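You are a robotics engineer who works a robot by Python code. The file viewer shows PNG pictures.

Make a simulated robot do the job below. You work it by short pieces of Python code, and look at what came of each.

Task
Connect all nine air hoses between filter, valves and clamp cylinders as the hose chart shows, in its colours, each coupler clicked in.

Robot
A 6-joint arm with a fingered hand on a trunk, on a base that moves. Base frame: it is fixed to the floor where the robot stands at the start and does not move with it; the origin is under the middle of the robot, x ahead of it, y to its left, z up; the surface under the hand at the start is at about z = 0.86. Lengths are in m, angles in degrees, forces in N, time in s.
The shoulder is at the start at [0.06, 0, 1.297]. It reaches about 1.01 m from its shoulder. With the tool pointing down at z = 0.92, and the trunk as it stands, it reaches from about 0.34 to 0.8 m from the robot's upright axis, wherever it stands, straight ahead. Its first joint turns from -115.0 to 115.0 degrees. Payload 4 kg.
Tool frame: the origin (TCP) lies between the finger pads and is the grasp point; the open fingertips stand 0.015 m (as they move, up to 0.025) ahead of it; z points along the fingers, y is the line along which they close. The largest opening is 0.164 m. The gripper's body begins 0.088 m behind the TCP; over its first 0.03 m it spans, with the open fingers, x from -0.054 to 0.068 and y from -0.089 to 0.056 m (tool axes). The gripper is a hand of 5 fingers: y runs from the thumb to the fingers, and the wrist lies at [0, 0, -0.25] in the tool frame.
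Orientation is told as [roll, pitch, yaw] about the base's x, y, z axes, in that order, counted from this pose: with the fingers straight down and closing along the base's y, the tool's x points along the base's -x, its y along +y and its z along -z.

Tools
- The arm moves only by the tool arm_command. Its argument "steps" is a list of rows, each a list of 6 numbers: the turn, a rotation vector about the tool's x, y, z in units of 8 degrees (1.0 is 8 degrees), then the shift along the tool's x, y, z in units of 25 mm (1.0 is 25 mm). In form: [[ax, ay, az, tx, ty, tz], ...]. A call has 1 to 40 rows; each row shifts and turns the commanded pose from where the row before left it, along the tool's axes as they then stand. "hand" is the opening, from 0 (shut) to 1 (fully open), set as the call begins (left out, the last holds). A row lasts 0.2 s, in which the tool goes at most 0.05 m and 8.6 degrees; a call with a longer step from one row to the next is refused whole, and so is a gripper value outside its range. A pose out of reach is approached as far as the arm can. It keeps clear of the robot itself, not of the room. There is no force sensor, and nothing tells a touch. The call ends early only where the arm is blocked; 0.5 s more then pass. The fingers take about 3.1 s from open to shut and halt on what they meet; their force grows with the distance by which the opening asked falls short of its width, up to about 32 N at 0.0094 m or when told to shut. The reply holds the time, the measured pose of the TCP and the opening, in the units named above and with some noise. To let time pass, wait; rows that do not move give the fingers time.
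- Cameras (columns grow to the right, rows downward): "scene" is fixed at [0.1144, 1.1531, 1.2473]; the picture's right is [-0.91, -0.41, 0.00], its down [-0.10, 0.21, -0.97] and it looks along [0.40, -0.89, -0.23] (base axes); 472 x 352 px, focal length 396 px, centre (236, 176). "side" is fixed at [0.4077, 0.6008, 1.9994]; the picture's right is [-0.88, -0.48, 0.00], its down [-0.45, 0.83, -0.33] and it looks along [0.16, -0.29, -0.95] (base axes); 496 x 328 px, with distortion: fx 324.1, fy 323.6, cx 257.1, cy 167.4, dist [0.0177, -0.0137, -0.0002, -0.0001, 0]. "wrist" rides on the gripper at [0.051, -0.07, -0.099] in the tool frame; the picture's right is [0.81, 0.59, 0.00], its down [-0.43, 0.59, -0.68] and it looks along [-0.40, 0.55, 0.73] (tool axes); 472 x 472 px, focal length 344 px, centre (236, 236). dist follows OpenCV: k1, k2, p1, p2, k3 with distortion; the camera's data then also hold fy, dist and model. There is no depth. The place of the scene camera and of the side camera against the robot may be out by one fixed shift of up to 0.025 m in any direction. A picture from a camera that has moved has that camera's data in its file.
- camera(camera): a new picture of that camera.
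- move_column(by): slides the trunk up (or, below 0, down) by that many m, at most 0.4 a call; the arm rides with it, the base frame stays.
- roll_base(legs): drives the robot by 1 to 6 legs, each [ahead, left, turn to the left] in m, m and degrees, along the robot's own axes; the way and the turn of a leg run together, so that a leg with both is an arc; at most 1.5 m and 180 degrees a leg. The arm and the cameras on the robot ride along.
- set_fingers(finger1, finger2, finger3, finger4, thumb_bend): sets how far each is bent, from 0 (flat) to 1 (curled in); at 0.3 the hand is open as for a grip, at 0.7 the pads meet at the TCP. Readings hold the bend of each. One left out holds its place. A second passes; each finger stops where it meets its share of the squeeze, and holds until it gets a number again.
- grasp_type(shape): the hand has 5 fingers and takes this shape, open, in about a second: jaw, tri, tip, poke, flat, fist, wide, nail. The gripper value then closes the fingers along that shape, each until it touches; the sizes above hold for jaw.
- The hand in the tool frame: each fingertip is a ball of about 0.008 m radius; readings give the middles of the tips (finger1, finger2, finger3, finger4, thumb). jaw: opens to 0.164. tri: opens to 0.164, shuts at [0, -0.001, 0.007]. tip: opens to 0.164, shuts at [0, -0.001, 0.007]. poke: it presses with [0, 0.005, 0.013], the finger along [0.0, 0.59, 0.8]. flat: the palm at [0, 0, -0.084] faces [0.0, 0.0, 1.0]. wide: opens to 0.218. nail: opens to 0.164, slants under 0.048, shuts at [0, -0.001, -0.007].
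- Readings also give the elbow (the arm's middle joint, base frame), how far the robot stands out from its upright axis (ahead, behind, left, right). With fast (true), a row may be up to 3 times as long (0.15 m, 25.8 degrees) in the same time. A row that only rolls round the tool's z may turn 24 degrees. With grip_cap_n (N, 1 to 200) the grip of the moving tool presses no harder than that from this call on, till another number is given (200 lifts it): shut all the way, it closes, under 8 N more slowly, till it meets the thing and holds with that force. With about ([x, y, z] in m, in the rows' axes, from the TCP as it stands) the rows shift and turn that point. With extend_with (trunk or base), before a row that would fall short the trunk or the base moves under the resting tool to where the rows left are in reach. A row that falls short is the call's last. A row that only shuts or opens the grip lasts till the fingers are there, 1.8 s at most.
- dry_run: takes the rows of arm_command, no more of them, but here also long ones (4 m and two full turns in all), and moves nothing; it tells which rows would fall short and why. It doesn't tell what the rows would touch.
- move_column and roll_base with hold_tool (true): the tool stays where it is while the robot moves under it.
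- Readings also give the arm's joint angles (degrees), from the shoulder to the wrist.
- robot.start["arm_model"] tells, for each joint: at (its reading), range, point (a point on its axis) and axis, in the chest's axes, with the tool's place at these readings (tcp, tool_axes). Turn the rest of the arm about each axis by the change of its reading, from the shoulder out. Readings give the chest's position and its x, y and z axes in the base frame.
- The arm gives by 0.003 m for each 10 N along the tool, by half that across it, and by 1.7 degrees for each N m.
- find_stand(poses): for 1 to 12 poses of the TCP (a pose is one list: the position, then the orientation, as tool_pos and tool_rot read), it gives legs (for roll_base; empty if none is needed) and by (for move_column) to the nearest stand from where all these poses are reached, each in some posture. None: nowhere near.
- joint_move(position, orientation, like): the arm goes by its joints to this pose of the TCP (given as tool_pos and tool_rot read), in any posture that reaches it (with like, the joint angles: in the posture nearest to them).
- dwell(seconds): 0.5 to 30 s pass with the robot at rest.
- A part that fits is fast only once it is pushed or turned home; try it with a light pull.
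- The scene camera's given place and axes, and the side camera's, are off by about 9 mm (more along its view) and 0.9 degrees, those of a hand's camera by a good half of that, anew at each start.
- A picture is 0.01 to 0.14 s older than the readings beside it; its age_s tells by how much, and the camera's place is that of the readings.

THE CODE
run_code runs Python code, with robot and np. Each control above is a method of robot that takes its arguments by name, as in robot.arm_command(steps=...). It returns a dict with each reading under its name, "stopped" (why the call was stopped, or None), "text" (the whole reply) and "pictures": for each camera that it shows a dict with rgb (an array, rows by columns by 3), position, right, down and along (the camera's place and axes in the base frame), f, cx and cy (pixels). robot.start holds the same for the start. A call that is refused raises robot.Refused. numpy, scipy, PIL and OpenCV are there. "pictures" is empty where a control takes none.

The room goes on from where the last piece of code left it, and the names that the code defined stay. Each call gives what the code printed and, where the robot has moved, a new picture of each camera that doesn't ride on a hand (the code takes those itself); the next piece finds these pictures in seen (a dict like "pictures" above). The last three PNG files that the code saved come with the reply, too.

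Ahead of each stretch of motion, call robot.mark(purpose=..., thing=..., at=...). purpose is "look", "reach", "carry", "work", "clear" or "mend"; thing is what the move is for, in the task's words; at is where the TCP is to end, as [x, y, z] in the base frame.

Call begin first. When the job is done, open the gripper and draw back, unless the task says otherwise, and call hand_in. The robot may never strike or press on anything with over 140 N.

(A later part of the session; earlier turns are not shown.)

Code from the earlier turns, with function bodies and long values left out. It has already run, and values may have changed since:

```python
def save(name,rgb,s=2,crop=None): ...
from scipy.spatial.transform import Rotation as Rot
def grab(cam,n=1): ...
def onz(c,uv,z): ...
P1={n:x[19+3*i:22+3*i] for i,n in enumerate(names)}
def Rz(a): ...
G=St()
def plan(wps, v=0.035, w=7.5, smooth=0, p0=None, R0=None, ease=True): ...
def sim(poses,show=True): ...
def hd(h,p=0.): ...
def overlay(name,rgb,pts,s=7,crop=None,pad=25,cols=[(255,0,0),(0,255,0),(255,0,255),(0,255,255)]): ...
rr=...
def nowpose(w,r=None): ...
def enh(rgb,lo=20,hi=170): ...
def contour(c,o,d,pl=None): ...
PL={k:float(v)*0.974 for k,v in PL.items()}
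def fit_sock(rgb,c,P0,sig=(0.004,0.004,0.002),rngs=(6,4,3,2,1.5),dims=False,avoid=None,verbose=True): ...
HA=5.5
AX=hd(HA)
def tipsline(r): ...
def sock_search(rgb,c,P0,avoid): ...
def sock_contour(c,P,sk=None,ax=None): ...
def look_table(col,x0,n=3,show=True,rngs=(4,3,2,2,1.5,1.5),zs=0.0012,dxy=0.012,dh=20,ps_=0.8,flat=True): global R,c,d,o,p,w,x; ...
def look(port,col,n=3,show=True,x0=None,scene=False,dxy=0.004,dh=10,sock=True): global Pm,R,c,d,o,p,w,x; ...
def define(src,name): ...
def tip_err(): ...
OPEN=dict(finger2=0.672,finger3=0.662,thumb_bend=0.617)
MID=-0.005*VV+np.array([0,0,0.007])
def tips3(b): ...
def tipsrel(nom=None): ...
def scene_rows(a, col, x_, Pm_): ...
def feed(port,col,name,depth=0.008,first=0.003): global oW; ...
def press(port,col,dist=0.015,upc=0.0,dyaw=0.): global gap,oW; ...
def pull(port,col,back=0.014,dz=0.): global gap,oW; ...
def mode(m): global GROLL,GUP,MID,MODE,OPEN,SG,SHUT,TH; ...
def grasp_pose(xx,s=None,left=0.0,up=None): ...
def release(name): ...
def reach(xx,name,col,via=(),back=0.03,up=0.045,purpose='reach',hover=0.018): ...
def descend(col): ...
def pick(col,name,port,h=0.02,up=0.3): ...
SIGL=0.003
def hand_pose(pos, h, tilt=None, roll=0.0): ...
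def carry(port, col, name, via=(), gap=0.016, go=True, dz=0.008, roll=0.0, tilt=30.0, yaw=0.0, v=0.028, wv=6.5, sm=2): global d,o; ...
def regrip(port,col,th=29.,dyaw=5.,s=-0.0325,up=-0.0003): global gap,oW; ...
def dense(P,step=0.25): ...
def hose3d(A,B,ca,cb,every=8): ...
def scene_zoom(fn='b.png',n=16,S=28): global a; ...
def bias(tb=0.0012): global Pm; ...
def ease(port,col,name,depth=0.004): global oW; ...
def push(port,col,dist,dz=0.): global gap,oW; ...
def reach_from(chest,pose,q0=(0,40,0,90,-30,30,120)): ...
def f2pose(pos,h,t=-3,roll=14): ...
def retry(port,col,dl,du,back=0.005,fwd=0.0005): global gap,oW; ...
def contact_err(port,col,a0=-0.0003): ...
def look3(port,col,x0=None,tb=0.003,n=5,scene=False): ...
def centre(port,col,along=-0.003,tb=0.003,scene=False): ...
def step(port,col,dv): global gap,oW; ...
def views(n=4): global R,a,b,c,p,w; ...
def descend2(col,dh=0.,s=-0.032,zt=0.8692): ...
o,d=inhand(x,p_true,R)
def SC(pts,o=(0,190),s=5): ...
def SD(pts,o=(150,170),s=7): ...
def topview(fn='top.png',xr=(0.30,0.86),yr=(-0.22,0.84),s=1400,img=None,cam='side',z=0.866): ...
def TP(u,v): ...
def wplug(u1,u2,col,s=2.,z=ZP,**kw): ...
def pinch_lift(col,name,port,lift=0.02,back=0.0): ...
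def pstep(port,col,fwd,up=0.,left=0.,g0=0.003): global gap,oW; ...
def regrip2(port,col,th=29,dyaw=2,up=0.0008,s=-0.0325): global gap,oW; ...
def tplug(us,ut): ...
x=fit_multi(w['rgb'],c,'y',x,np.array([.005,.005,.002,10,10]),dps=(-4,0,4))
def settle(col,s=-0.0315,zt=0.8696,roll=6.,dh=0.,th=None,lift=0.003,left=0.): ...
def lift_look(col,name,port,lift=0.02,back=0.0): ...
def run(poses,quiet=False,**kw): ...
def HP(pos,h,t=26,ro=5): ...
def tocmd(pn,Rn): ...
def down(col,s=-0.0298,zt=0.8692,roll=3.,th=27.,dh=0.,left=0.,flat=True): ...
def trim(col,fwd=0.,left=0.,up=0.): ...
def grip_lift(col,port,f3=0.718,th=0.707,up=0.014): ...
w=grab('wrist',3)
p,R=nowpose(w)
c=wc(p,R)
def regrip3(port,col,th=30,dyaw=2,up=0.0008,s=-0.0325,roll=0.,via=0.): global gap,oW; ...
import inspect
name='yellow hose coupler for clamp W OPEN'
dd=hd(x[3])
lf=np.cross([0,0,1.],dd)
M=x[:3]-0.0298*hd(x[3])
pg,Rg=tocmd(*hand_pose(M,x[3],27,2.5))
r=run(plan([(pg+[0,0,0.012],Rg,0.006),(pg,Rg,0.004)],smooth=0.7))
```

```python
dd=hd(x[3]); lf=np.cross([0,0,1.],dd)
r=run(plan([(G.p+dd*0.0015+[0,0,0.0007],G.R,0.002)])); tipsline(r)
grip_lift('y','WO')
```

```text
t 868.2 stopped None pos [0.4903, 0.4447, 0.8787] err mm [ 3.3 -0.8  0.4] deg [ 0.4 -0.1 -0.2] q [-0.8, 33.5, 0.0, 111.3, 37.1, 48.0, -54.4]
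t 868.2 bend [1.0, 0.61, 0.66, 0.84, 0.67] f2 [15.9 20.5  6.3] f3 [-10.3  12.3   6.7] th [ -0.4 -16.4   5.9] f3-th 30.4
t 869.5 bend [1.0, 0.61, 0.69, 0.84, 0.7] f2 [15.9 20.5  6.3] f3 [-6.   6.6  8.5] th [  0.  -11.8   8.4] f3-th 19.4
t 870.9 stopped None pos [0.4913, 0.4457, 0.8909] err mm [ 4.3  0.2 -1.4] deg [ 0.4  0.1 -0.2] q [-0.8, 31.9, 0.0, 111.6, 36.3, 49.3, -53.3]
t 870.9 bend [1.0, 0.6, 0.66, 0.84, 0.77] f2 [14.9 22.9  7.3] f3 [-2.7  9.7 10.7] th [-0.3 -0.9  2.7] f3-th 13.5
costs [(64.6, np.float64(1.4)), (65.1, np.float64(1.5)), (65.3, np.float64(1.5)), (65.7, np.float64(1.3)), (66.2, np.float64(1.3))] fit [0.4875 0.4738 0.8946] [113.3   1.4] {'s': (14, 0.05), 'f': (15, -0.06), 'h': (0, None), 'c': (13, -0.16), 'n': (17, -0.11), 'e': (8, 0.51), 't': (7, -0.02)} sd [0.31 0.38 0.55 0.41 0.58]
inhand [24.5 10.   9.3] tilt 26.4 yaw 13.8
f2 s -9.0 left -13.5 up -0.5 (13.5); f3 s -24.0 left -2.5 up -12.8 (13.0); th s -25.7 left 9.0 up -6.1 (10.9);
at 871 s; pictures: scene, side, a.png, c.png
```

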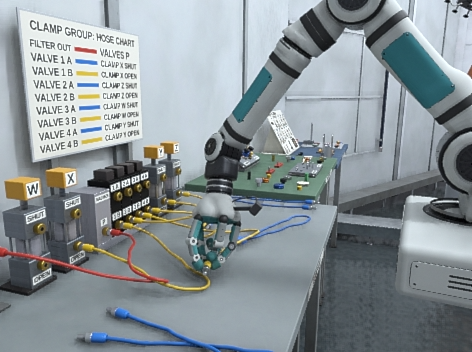

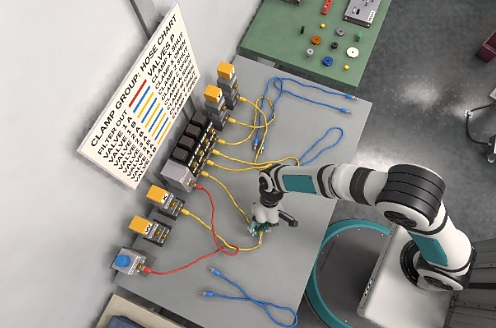

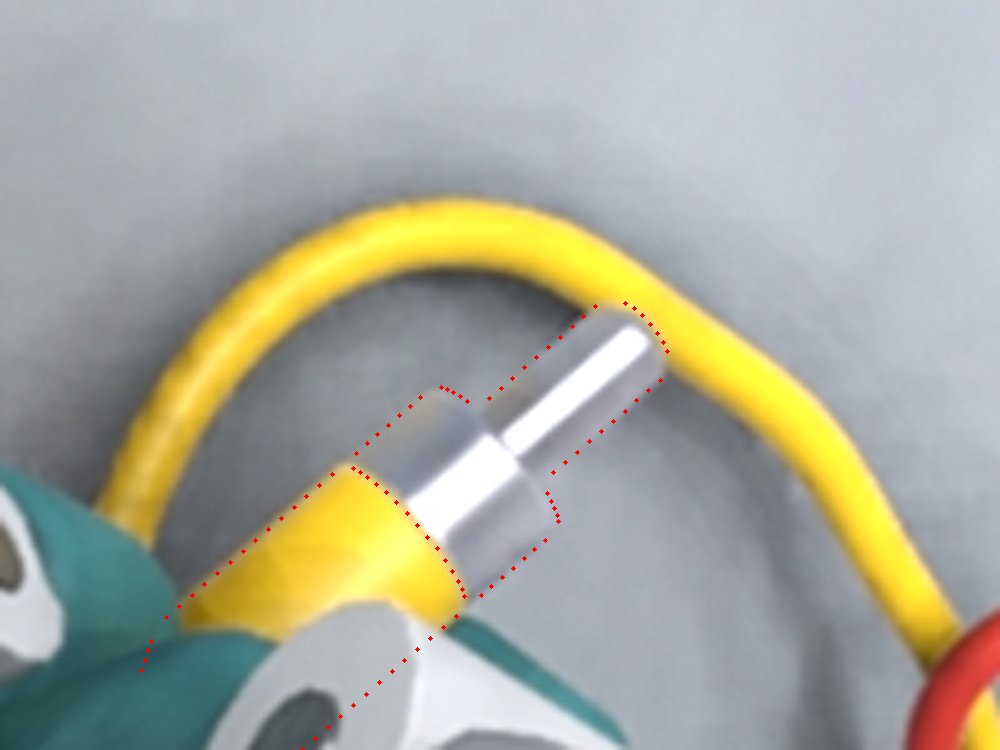

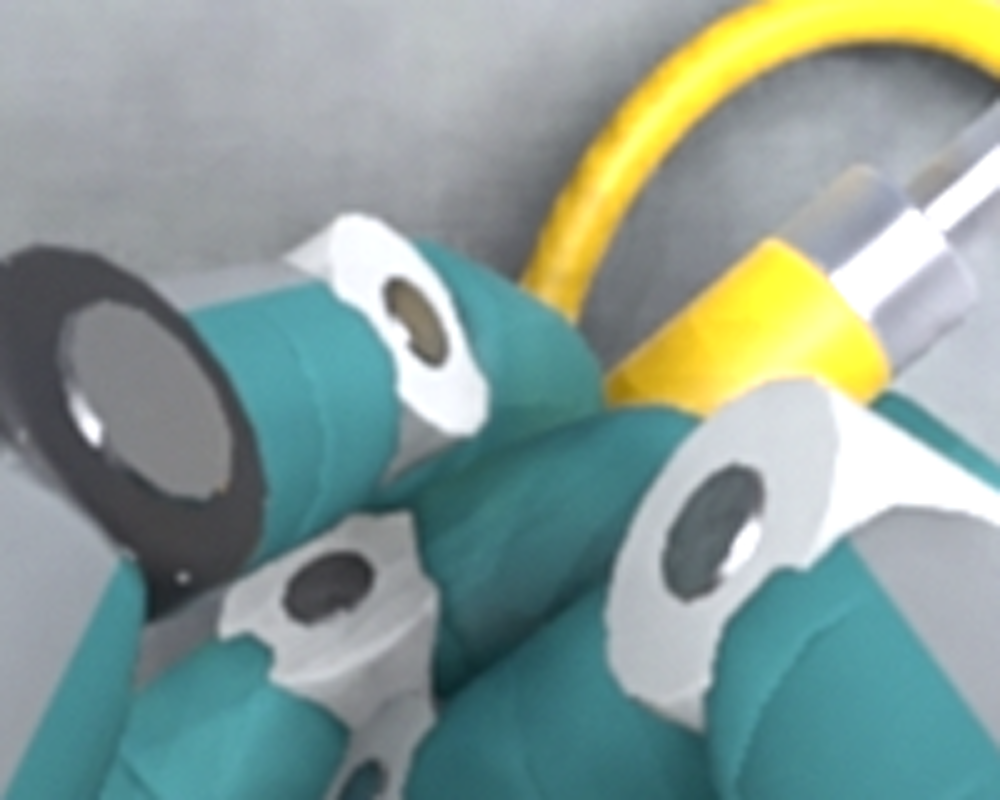

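```python
wps=[hand_pose([0.490,0.475,0.925],96,31,2),hand_pose([0.505,0.545,0.985],76,36,0),hand_pose([0.555,0.61,1.005],50,36,0)]
ps=plan(wps,v=0.02,w=4.5,smooth=2); Q,e=sim(ps)
r=run(ps); tipsline(r); look(None,'y',dxy=0.008,dh=20); a=grab('scene',4); save('b.png',a['rgb'],5,(0,130,300,330)); b=grab('side',4); save('c.png',b['rgb'],5,(120,100,340,300))
```

```text
rows 15 min [-21.  17.   0. 112.  36.  22. -53.] max [ -1.  31.   0. 119.  56.  51.   1.] end [-21.  18.   0. 115.  49.  22.   1.] err 0.0 maxstep 7.5
t 874.4 stopped None pos [0.5571, 0.6086, 1.0133] err mm [ 3.  -0.1  0.8] deg [ 0.  -0.2 -0. ] q [-21.1, 17.7, 0.0, 115.0, 50.0, 21.8, 0.1]
t 874.4 bend [1.0, 0.61, 0.69, 0.84, 0.71] f2 [14.9 20.8  6.3] f3 [2.8 5.2 8.7] th [ 0.2 -6.2  4.9] f3-th 12.3
costs [(77.1, np.float64(18.0)), (77.3, np.float64(18.0)), (77.4, np.float64(18.0)), (77.5, np.float64(18.0)), (77.5, np.float64(18.0))] fit [0.5586 0.6343 1.0276] [80.9 18. ] {'s': (22, 0.15), 'f': (15, -0.0), 'h': (0, None), 'c': (8, -0.2), 'n': (17, -0.24), 'e': (9, 0.17), 't': (5, -0.82)} sd [0.3  0.04 0.28 0.29 0.29]
inhand [27.8 -6.6 -0.1] tilt 15.5 yaw 29.2
f2 s -16.4 left -25.2 up -7.2 (26.2); f3 s -24.2 left -8.2 up -13.8 (16.1); th s -25.2 left 3.9 up -11.8 (12.4);
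at 875 s; pictures: scene, side, a.png, b.png, c.png
```

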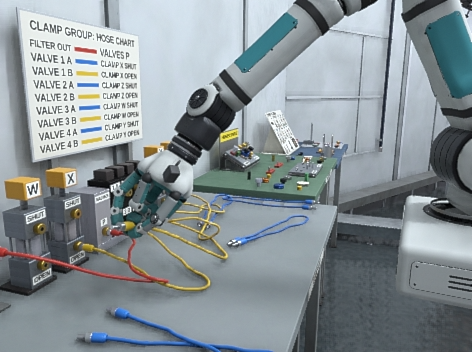

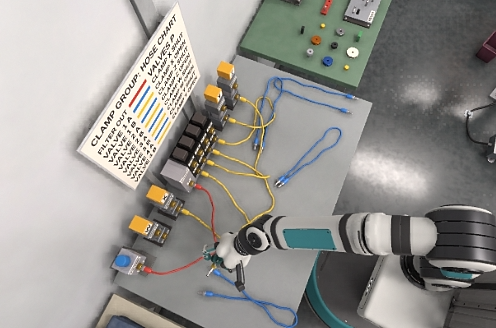

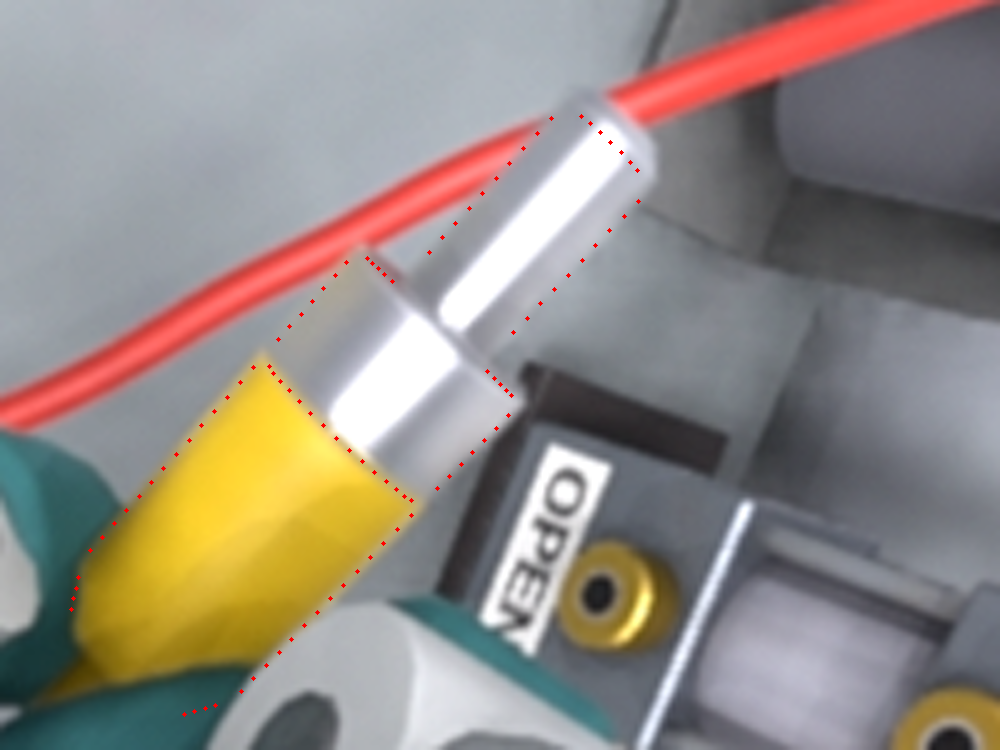

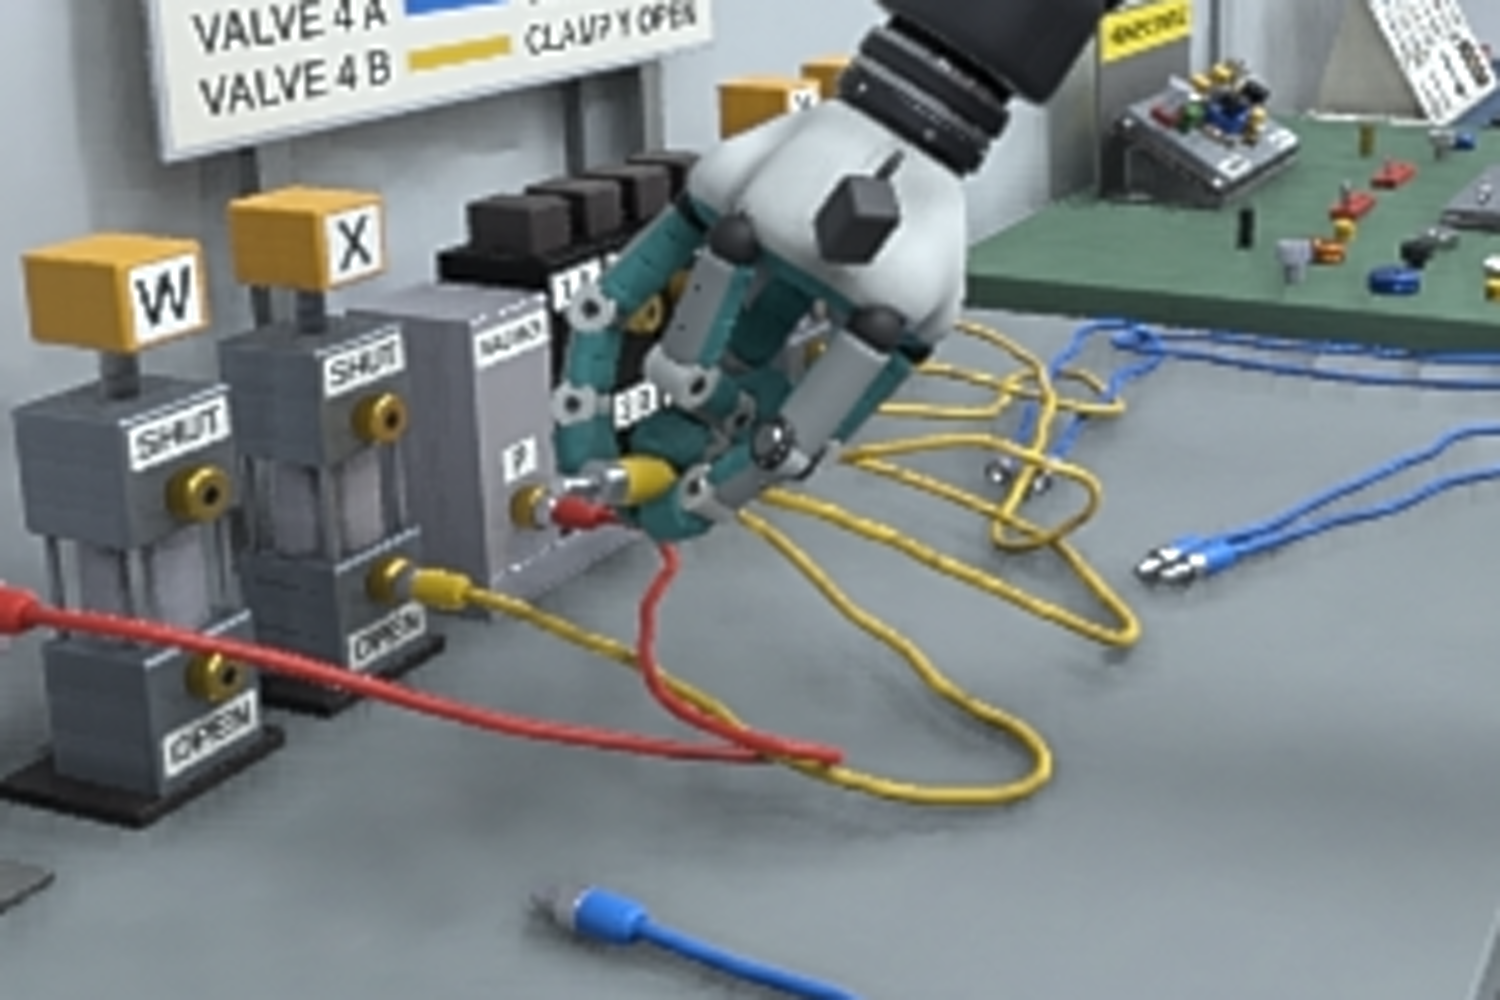

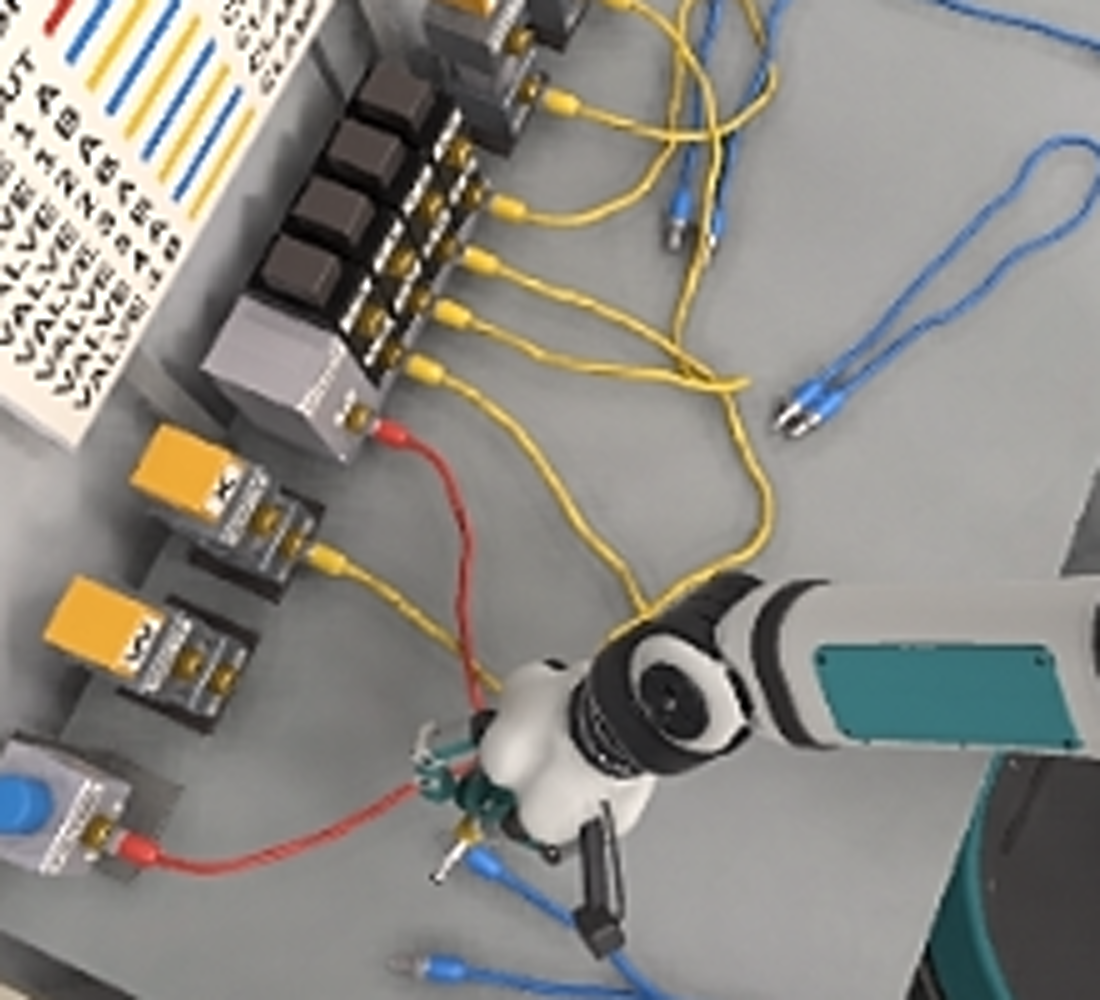

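```python
print(SIGL, PL); SIGL0=SIGL; SIGL=0.03
look(None,'y',dxy=0.003,dh=8); print(x)
```

```text
0.003 {'rs': 0.007305, 'rc': 0.007345552427323551, 'rn': 0.0038068837461466332, 's_rear': -0.023124911272334275, 'r_rear': 0.00489588500341781, 's_ch': -0.018970798189509343, 's_col': 0.009061062655040877, 's_tip': 0.02393229854170372}
costs [(58.2, np.float64(13.6)), (58.3, np.float64(13.6)), (58.3, np.float64(13.6)), (58.3, np.float64(13.6)), (59.0, np.float64(12.9))] fit [0.5568 0.6362 1.0255] [86.5 13.6] {'s': (23, 0.19), 'f': (15, 0.09), 'h': (0, None), 'c': (11, -0.47), 'n': (19, 0.1), 'e': (10, 0.08), 't': (7, -0.26)} sd [0.2  0.04 0.2  0.28 0.28]
inhand [27.7 -9.2  1.9] tilt 19.5 yaw 35.2
f2 s -19.8 left -25.9 up -5.2 (26.4); f3 s -25.3 left -8.4 up -12.9 (15.4); th s -25.2 left 3.8 up -11.3 (11.9); 
[ 0.55684856  0.63619941  1.02545061 86.45841032 13.58285971]
at 875 s; pictures: a.png
```

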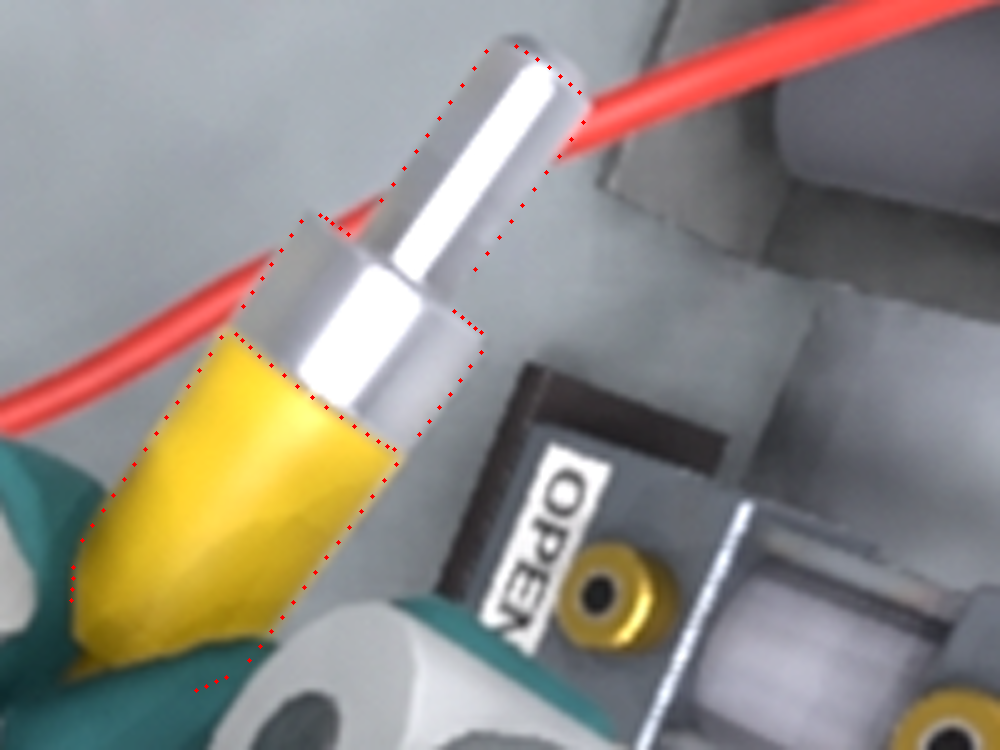

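```python
wps=[hand_pose([0.635,0.615,0.985],52,33,0),hand_pose([0.675,0.60,0.945],54,29,0),hand_pose([0.683,0.595,0.918],55,28,0)+(0.01,)]
ps=plan(wps,v=0.02,w=4.5,smooth=2); Q,e=sim(ps)
r=run(ps); tipsline(r)
ww=grab('wrist',1); pp,RR=nowpose(ww); Mx=pp+RR@MID
look(None,'y',x0=np.r_[Mx+0.027*hd(62)+[0,0,0.012],62,0],dxy=0.012,dh=24); a=grab('scene',4); save('b.png',a['rgb'],5,(0,130,300,330)); save('c.png',w['rgb'],2)
```

```text
rows 13 min [-21.  18.   0.  84.  32.  22.   2.] max [-16.  44.   0. 114.  49.  34.  11.] end [-16.  44.   0.  84.  32.  34.   9.] err 0.0 maxstep 4.1
t 878.4 stopped None pos [0.6852, 0.5934, 0.9248] err mm [ 2.4 -1.1 -0.8] deg [-0.2 -0.1 -0.1] q [-16.1, 43.8, 0.0, 84.0, 31.9, 33.6, 9.3]
t 878.4 bend [1.0, 0.61, 0.7, 0.84, 0.7] f2 [14.9 20.8  6.3] f3 [3.5 6.5 8.3] th [-0.1 -4.7  1. ] f3-th 13.8
costs [(52.4, np.float64(5.8)), (52.4, np.float64(5.8)), (92.0, np.float64(5.9)), (92.0, np.float64(6.0)), (94.3, np.float64(6.2))] fit [0.6806 0.6221 0.9359] [92.1  5.8] {'s': (22, 0.03), 'f': (15, 0.02), 'h': (0, None), 'c': (14, -0.06), 'n': (19, 0.19), 'e': (9, 0.11), 't': (6, -0.35)} sd [0.2  0.04 0.25 0.24 0.3 ]
inhand [ 27.4 -11.6  -0.9] tilt 20.7 yaw 36.9
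f2 s -20.2 left -28.2 up -7.4 (29.2); f3 s -25.0 left -12.0 up -14.7 (19.0); th s -26.5 left 1.1 up -10.3 (10.4);
at 878 s; pictures: scene, side, a.png, b.png, c.png
```

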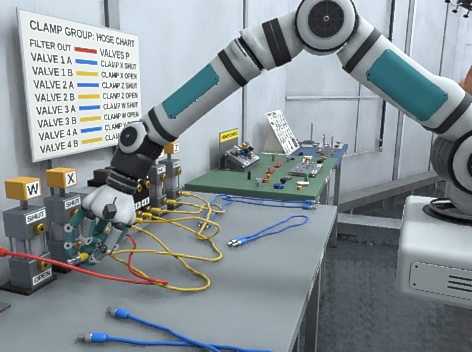

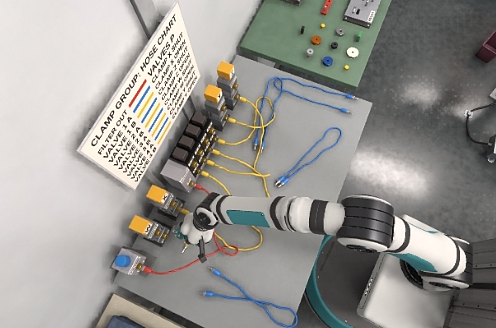

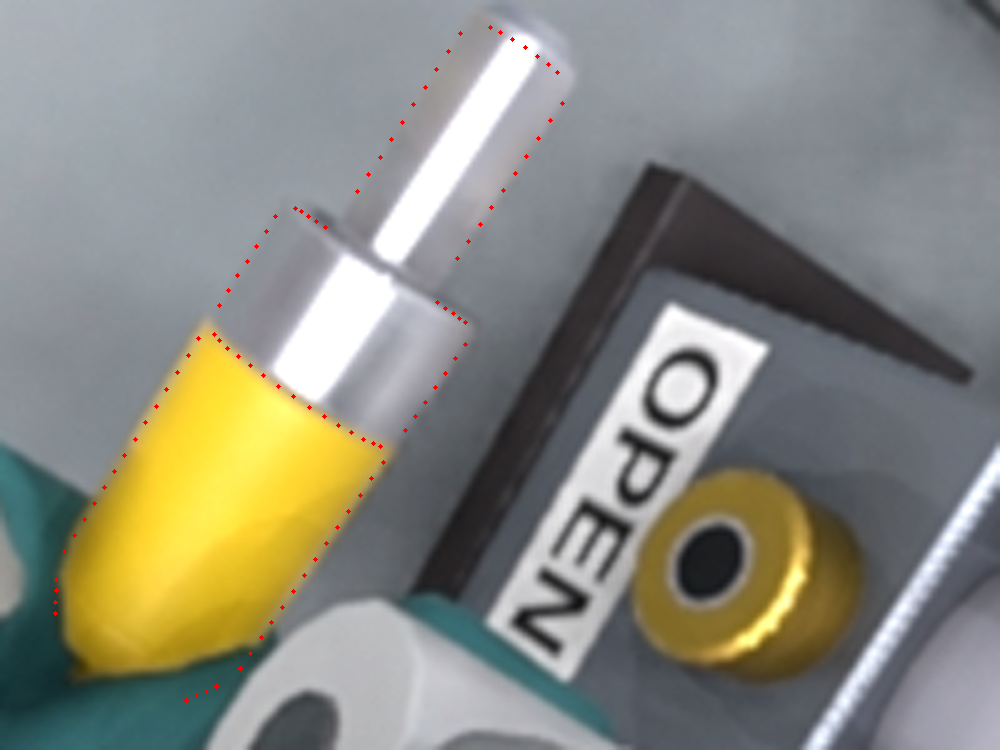

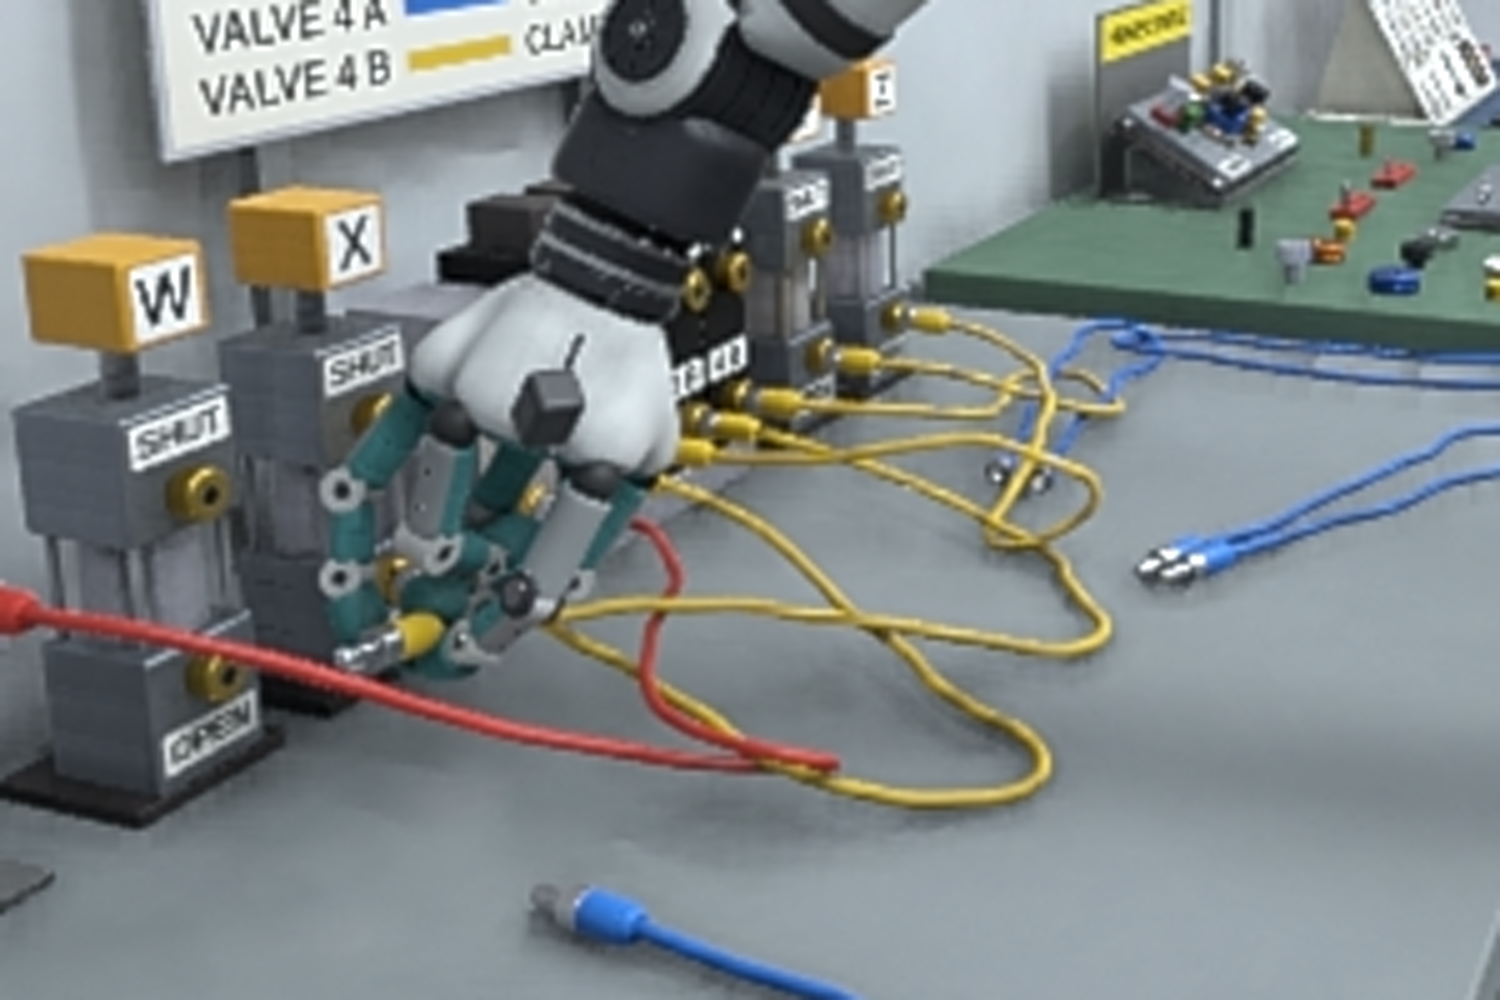

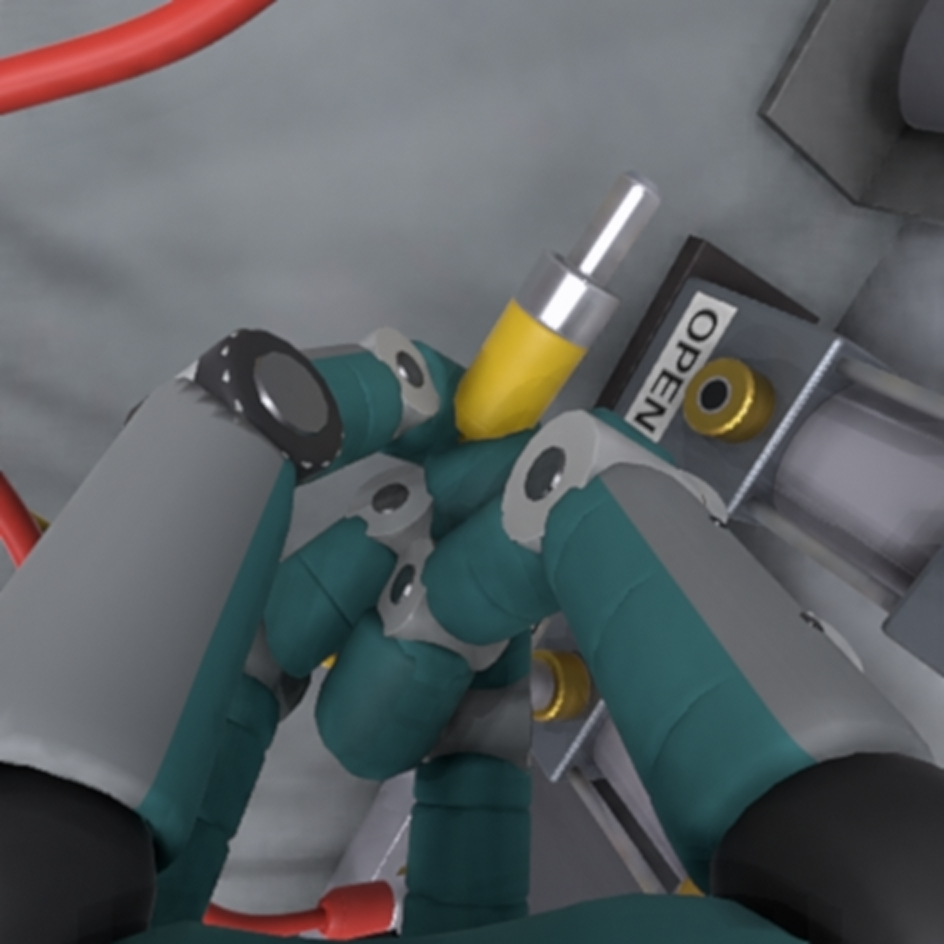

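```python
uv,_,K=contour(c,x[:3],hd(*x[3:]))
P0_=sock_search(w['rgb'],c,P1['WO'],uv[K!='s']); Pm=fit_sock(w['rgb'],c,P0_,rngs=(3,2,2,1.5),avoid=uv[K!='s']); print(Pm,(Pm-P1['WO'])*1e3); PmW=Pm.copy()
def plug_pose(cen,h,pitch,rollp=0.):
    # hand pose that puts the held coupler's centre at cen with heading h and pitch
    lf=np.cross([0,0,1.],hd(x[3]))
    Rn=Rz(h-x[3])@Rot.from_rotvec(-lf*np.radians(pitch-x[4])).as_matrix()@R
    Rn=Rot.from_rotvec(hd(h,pitch)*np.radians(rollp)).as_matrix()@Rn
    return np.array(cen,float)-Rn@o,Rn
for rp in (0,-10,10):
    w1=tocmd(*plug_pose([0.700,0.627,0.928],50,2,rp/2)); w2=tocmd(*plug_pose(P1['WO']-AX*0.047+[0,0,0.004],5.5,-1,rp))
    ps=plan([w1,w2],v=0.02,w=4.5,smooth=1); Q,e=sim(ps)
    print(rp,'cam',(w2[0]+w2[1]@np.array([0.051,-0.07,-0.099])).round(3),'wrist',(w2[0]+w2[1]@np.array([0,0,-0.25])).round(3),'palm',(w2[0]+w2[1]@np.array([0,0,-0.1])).round(3))
overlay('a.png',enh(w['rgb'],5,200),[sock_contour(c,Pm)[0]],s=6,crop=(310,150,420,250))
```

```text
sock [0.76   0.6291 0.9098] d [ 0.2  0.  -0.2] {'o': (12, -0.43), 'r': (14, 0.62), 'd': (24, 0.36)} sd [0.44 0.05 0.32]
[0.75995238 0.62911617 0.90975762] [-0.15905032  2.95555997 -0.15348294]
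rows 21 min [-31.  42.   0.  64. -27.  25.  12.] max [-17.  55.   0.  87.  31.  56. 148.] end [-31.  55.   0.  64. -27.  56. 148.] err 0.0 maxstep 10.3
0 cam [0.718 0.698 1.003] wrist [0.609 0.679 1.137] palm [0.653 0.64  0.999]
rows 21 min [-34.  41.   0.  58. -37.  22.  12.] max [-17.  60.   0.  89.  31.  64. 151.] end [-34.  60.   0.  58. -35.  64. 151.] err 0.0 maxstep 12.3
-10 cam [0.717 0.712 0.988] wrist [0.606 0.716 1.122] palm [0.652 0.654 0.994]
rows 21 min [-28.  43.   0.  70. -17.  28.  13.] max [-17.  52.   0.  86.  31.  48. 142.] end [-28.  52.   0.  70. -17.  48. 142.] err 0.0 maxstep 8.6
10 cam [0.72  0.681 1.014] wrist [0.613 0.639 1.146] palm [0.655 0.625 1.002]
a.png crop (310, 150, 420, 250) s 6
at 878 s; pictures: a.png
```

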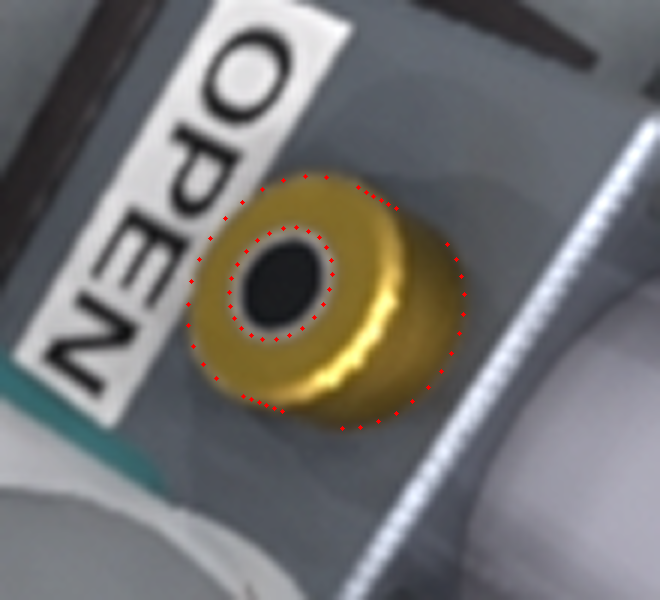

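```python
w1=tocmd(*plug_pose([0.697,0.627,0.929],55,3,3)); w2=tocmd(*plug_pose(PmW-AX*0.052+[0,0,0.010],18,0,6))
ps=plan([w1,w2],v=0.02,w=4.5,smooth=1); r=run(ps); tipsline(r)
look('WO','y',dxy=0.008,dh=20,scene=False); a=grab('scene',4); save('b.png',a['rgb'],5,(0,130,300,330)); save('c.png',w['rgb'],2)
```

```text
t 882.4 stopped None pos [0.6831, 0.6115, 0.9125] err mm [ 3.5 -0.6  0.6] deg [ 0.1 -0.3 -0.2] q [-28.0, 49.0, 0.0, 74.5, -19.9, 43.2, 132.4]
t 882.4 bend [1.0, 0.61, 0.69, 0.84, 0.7] f2 [14.9 20.8  6.3] f3 [4.2 6.5 8.1] th [-0.2 -3.2 -0.9] f3-th 13.9
costs [(68.3, np.float64(5.8)), (69.7, np.float64(8.9)), (69.7, np.float64(8.9)), (69.8, np.float64(8.9)), (74.4, np.float64(13.0))] fit [0.7074 0.6263 0.9246] [26.3  5.9] {'s': (23, 0.14), 'f': (15, -0.0), 'h': (0, None), 'c': (11, -0.32), 'n': (20, -0.29), 'e': (2, 0.44), 't': (7, 0.02)} sd [0.07 0.17 0.28 0.36 0.56]
inhand [ 26.8 -14.   -4.7] tilt 13.3 yaw 45.2
f2 s -24.7 left -27.3 up -10.8 (29.4); f3 s -27.1 left -10.3 up -16.0 (19.0); th s -27.9 left 1.7 up -8.9 (9.0); 
sock [0.7595 0.6289 0.9108] d [-0.4  0.4  0.9] {'o': (7, -0.12), 'r': (14, 0.04), 'd': (24, 0.2)} sd [0.14 0.14 0.24]
  vs map [-0.6  2.8  0.9]
tip-sock along,left,up mm [-29.9  10.8  16.2] yaw 20.8 pitch 5.9
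at 882 s; pictures: scene, side, a.png, b.png, c.png
```

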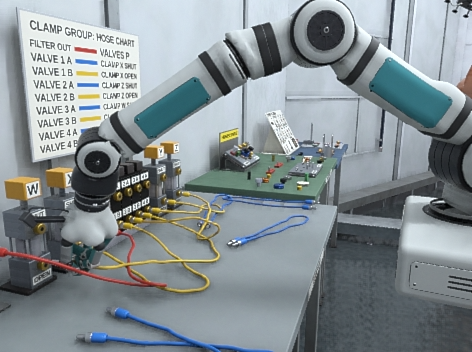

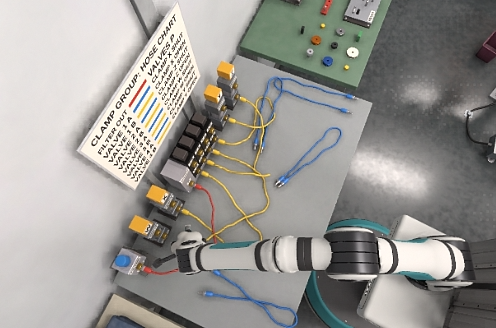

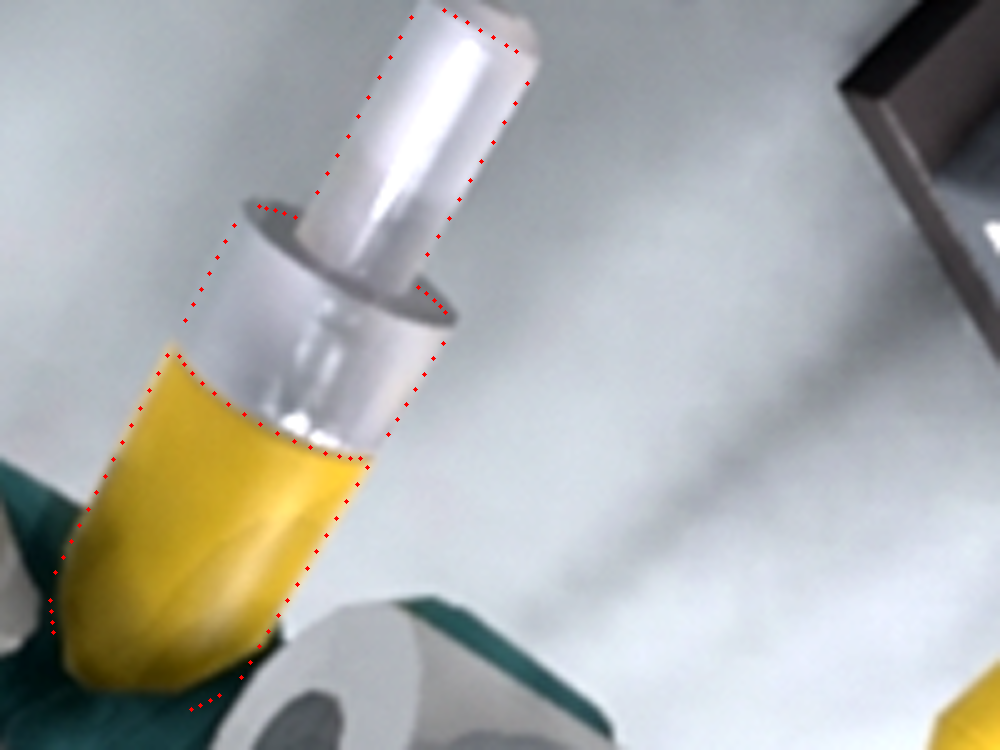

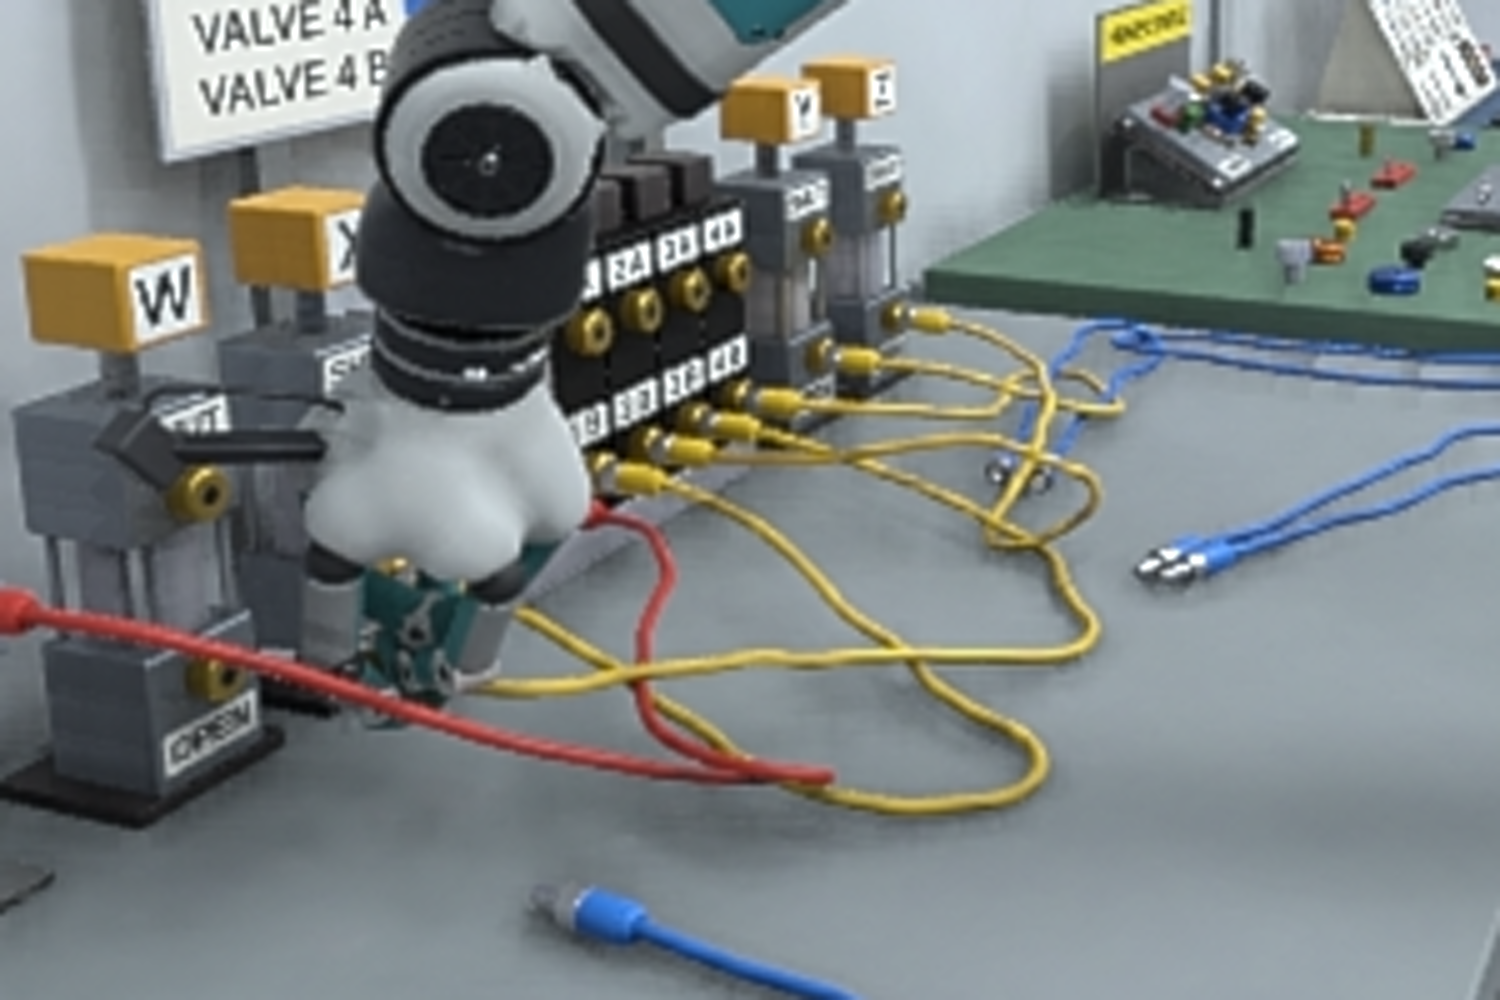

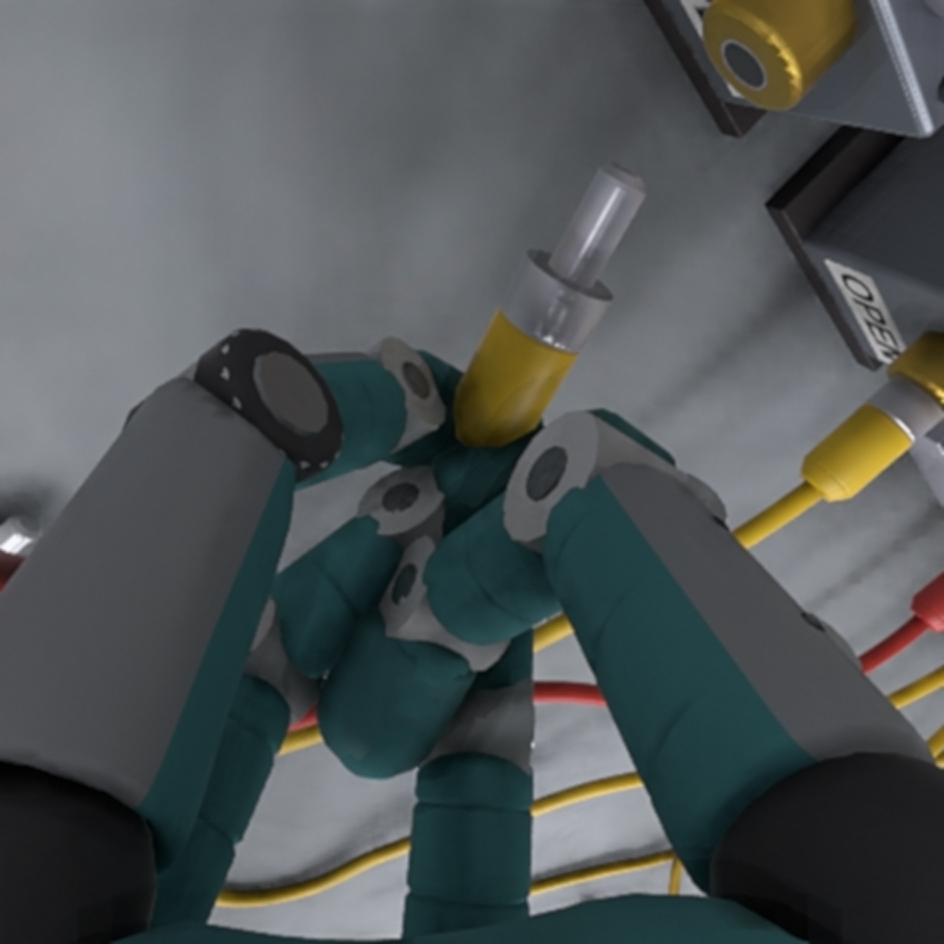

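```python
PmW=Pm.copy()
for rp in (0,5,-5):
    pn,Rn=plug_pose(PmW-AX*0.016,3.0,-2,rp)
    Q,e=sim(plan([tocmd(pn,Rn)],v=0.02,w=4.5))
    for nm,t in [('cam',(0.051,-0.07,-0.099)),('cam corner',(0.068,-0.089,-0.1)),('f1 base',(0.056,-0.018,-0.09)),('f1 pip',(0.05,-0.016,-0.035)),('f2 base',(0.04,0.05,-0.09)),('f2 pip',(0.036,0.05,-0.04)),('th base',(0,-0.056,-0.09)),('th pip',(0,-0.05,-0.04)),('mid',MID)]:
        q=pn+Rn@np.array(t); print('  ',nm,q.round(3),(Rz(HA).T@(q-PmW)*1e3).round(0))
```

```text
rows 6 min [-29.  51.   0.  38. -19.  48. 135.] max [-28.  69.   0.  70. -16.  73. 147.] end [-28.  69.   0.  38. -16.  73. 147.] err 0.0 maxstep 8.8
   cam [0.775 0.689 0.999] [21. 58. 88.]
   cam corner [0.798 0.7   1.001] [45. 67. 90.]
   f1 base [0.76  0.639 0.999] [ 1. 10. 88.]
   f1 pip [0.761 0.627 0.945] [ 1. -2. 34.]
   f2 base [0.717 0.583 1.005] [-47. -41.  94.]
   f2 pip [0.721 0.574 0.956] [-44. -51.  45.]
   th base [0.725 0.694 0.981] [-28.  68.  71.]
   th pip [0.729 0.678 0.934] [-25.  51.  23.]
   mid [0.713 0.624 0.895] [-47.  -0. -16.]
rows 6 min [-28.  51.   0.  43. -18.  47. 134.] max [-27.  66.   0.  70. -11.  68. 145.] end [-27.  66.   0.  43. -11.  68. 145.] err 0.0 maxstep 6.8
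   cam [0.776 0.681 1.004] [21. 50. 93.]
   cam corner [0.799 0.692 1.007] [45. 59. 96.]
   f1 base [0.76  0.631 1.   ] [ 1.  2. 89.]
   f1 pip [0.761 0.624 0.945] [ 1. -5. 34.]
   f2 base [0.717 0.575 1.001] [-47. -49.  90.]
   f2 pip [0.721 0.57  0.951] [-44. -55.  41.]
   th base [0.725 0.688 0.987] [-28.  62.  76.]
   th pip [0.73  0.675 0.938] [-25.  49.  27.]
   mid [0.713 0.626 0.895] [-46.   1. -16.]
rows 6 min [-30.  52.   0.  32. -21.  48. 136.] max [-29.  73.   0.  70. -20.  78. 148.] end [-30.  73.   0.  32. -20.  78. 148.] err 0.0 maxstep 11.7
   cam [0.775 0.697 0.994] [22. 66. 83.]
   cam corner [0.798 0.708 0.995] [46. 75. 84.]
   f1 base [0.759 0.646 0.998] [ 1. 17. 87.]
   f1 pip [0.761 0.63  0.945] [ 2.  1. 34.]
   f2 base [0.717 0.592 1.009] [-46. -33.  98.]
   f2 pip [0.721 0.578 0.96 ] [-44. -47.  50.]
   th base [0.724 0.7   0.975] [-28.  74.  64.]
   th pip [0.729 0.679 0.929] [-25.  53.  19.]
   mid [0.713 0.623 0.895] [-47.  -1. -16.]
at 882 s; pictures: none, as the robot has not moved
```

```python
def look2(port,col,crop=(215,20,415,235),s=4,**kw):
    look(port,col,show=False,**kw)
    uv,_,K=contour(c,x[:3],hd(*x[3:])); pts=[uv]+([sock_contour(c,Pm)[0]] if port else [])
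    overlay('a.png',enh(w['rgb'],5,200),pts,s=s,crop=crop)
    if port: print('entry err',(tip_err()*1e3).round(1))
pn,Rn=tocmd(*plug_pose(PmW-AX*0.033,3.5,0,4))
ps=plan([(pn-AX*0.008+[0,0,0.003],Rn),(pn,Rn,0.005)],v=0.012,w=4.5,smooth=1); r=run(ps); tipsline(r)
look2('WO','y',dxy=0.006,dh=12,s=5); a=grab('scene',8); save('b.png',a['rgb'],10,(0,200,130,300))
```

```text
t 884.6 stopped None pos [0.697, 0.6224, 0.9003] err mm [ 2.9 -0.2 -0.7] deg [0.1 0.2 0.2] q [-27.7, 60.7, 0.0, 53.4, -13.4, 62.0, 147.2]
t 884.6 bend [1.0, 0.61, 0.69, 0.84, 0.7] f2 [14.9 20.8  6.3] f3 [5.3 7.1 8.5] th [-0.2 -3.2 -0.9] f3-th 15.0
costs [(66.9, np.float64(2.5)), (68.0, np.float64(2.5)), (68.0, np.float64(2.5)), (68.0, np.float64(2.5)), (96.8, np.float64(6.7))] fit [0.7266 0.6273 0.9091] [6.5 2.5] {'s': (24, 0.09), 'f': (15, 0.01), 'h': (3, -0.53), 'c': (14, -0.27), 'n': (13, 0.02), 'e': (10, -0.12), 't': (1, 1.1)} sd [0.07 0.17 0.31 0.22 0.39]
inhand [ 27.  -15.   -4.8] tilt 9.0 yaw 47.9
f2 s -27.2 left -26.3 up -11.0 (28.5); f3 s -28.3 left -10.0 up -15.3 (18.3); th s -28.9 left 2.7 up -7.3 (7.8); 
sock [0.7588 0.6293 0.9108] d [-0.1  0.4  0.9] {'o': (12, -0.0), 'r': (14, 0.11), 'd': (0, None)} sd [0.03 0.09 0.16]
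  vs map [-1.3  3.2  0.9]
tip-sock along,left,up mm [-8.4  1.5 -0.7] yaw 1.0 pitch 2.5
a.png crop (215, 20, 415, 235) s 5
entry err [-8.4  1.4 -0.7]
at 885 s; pictures: scene, side, a.png, b.png
```

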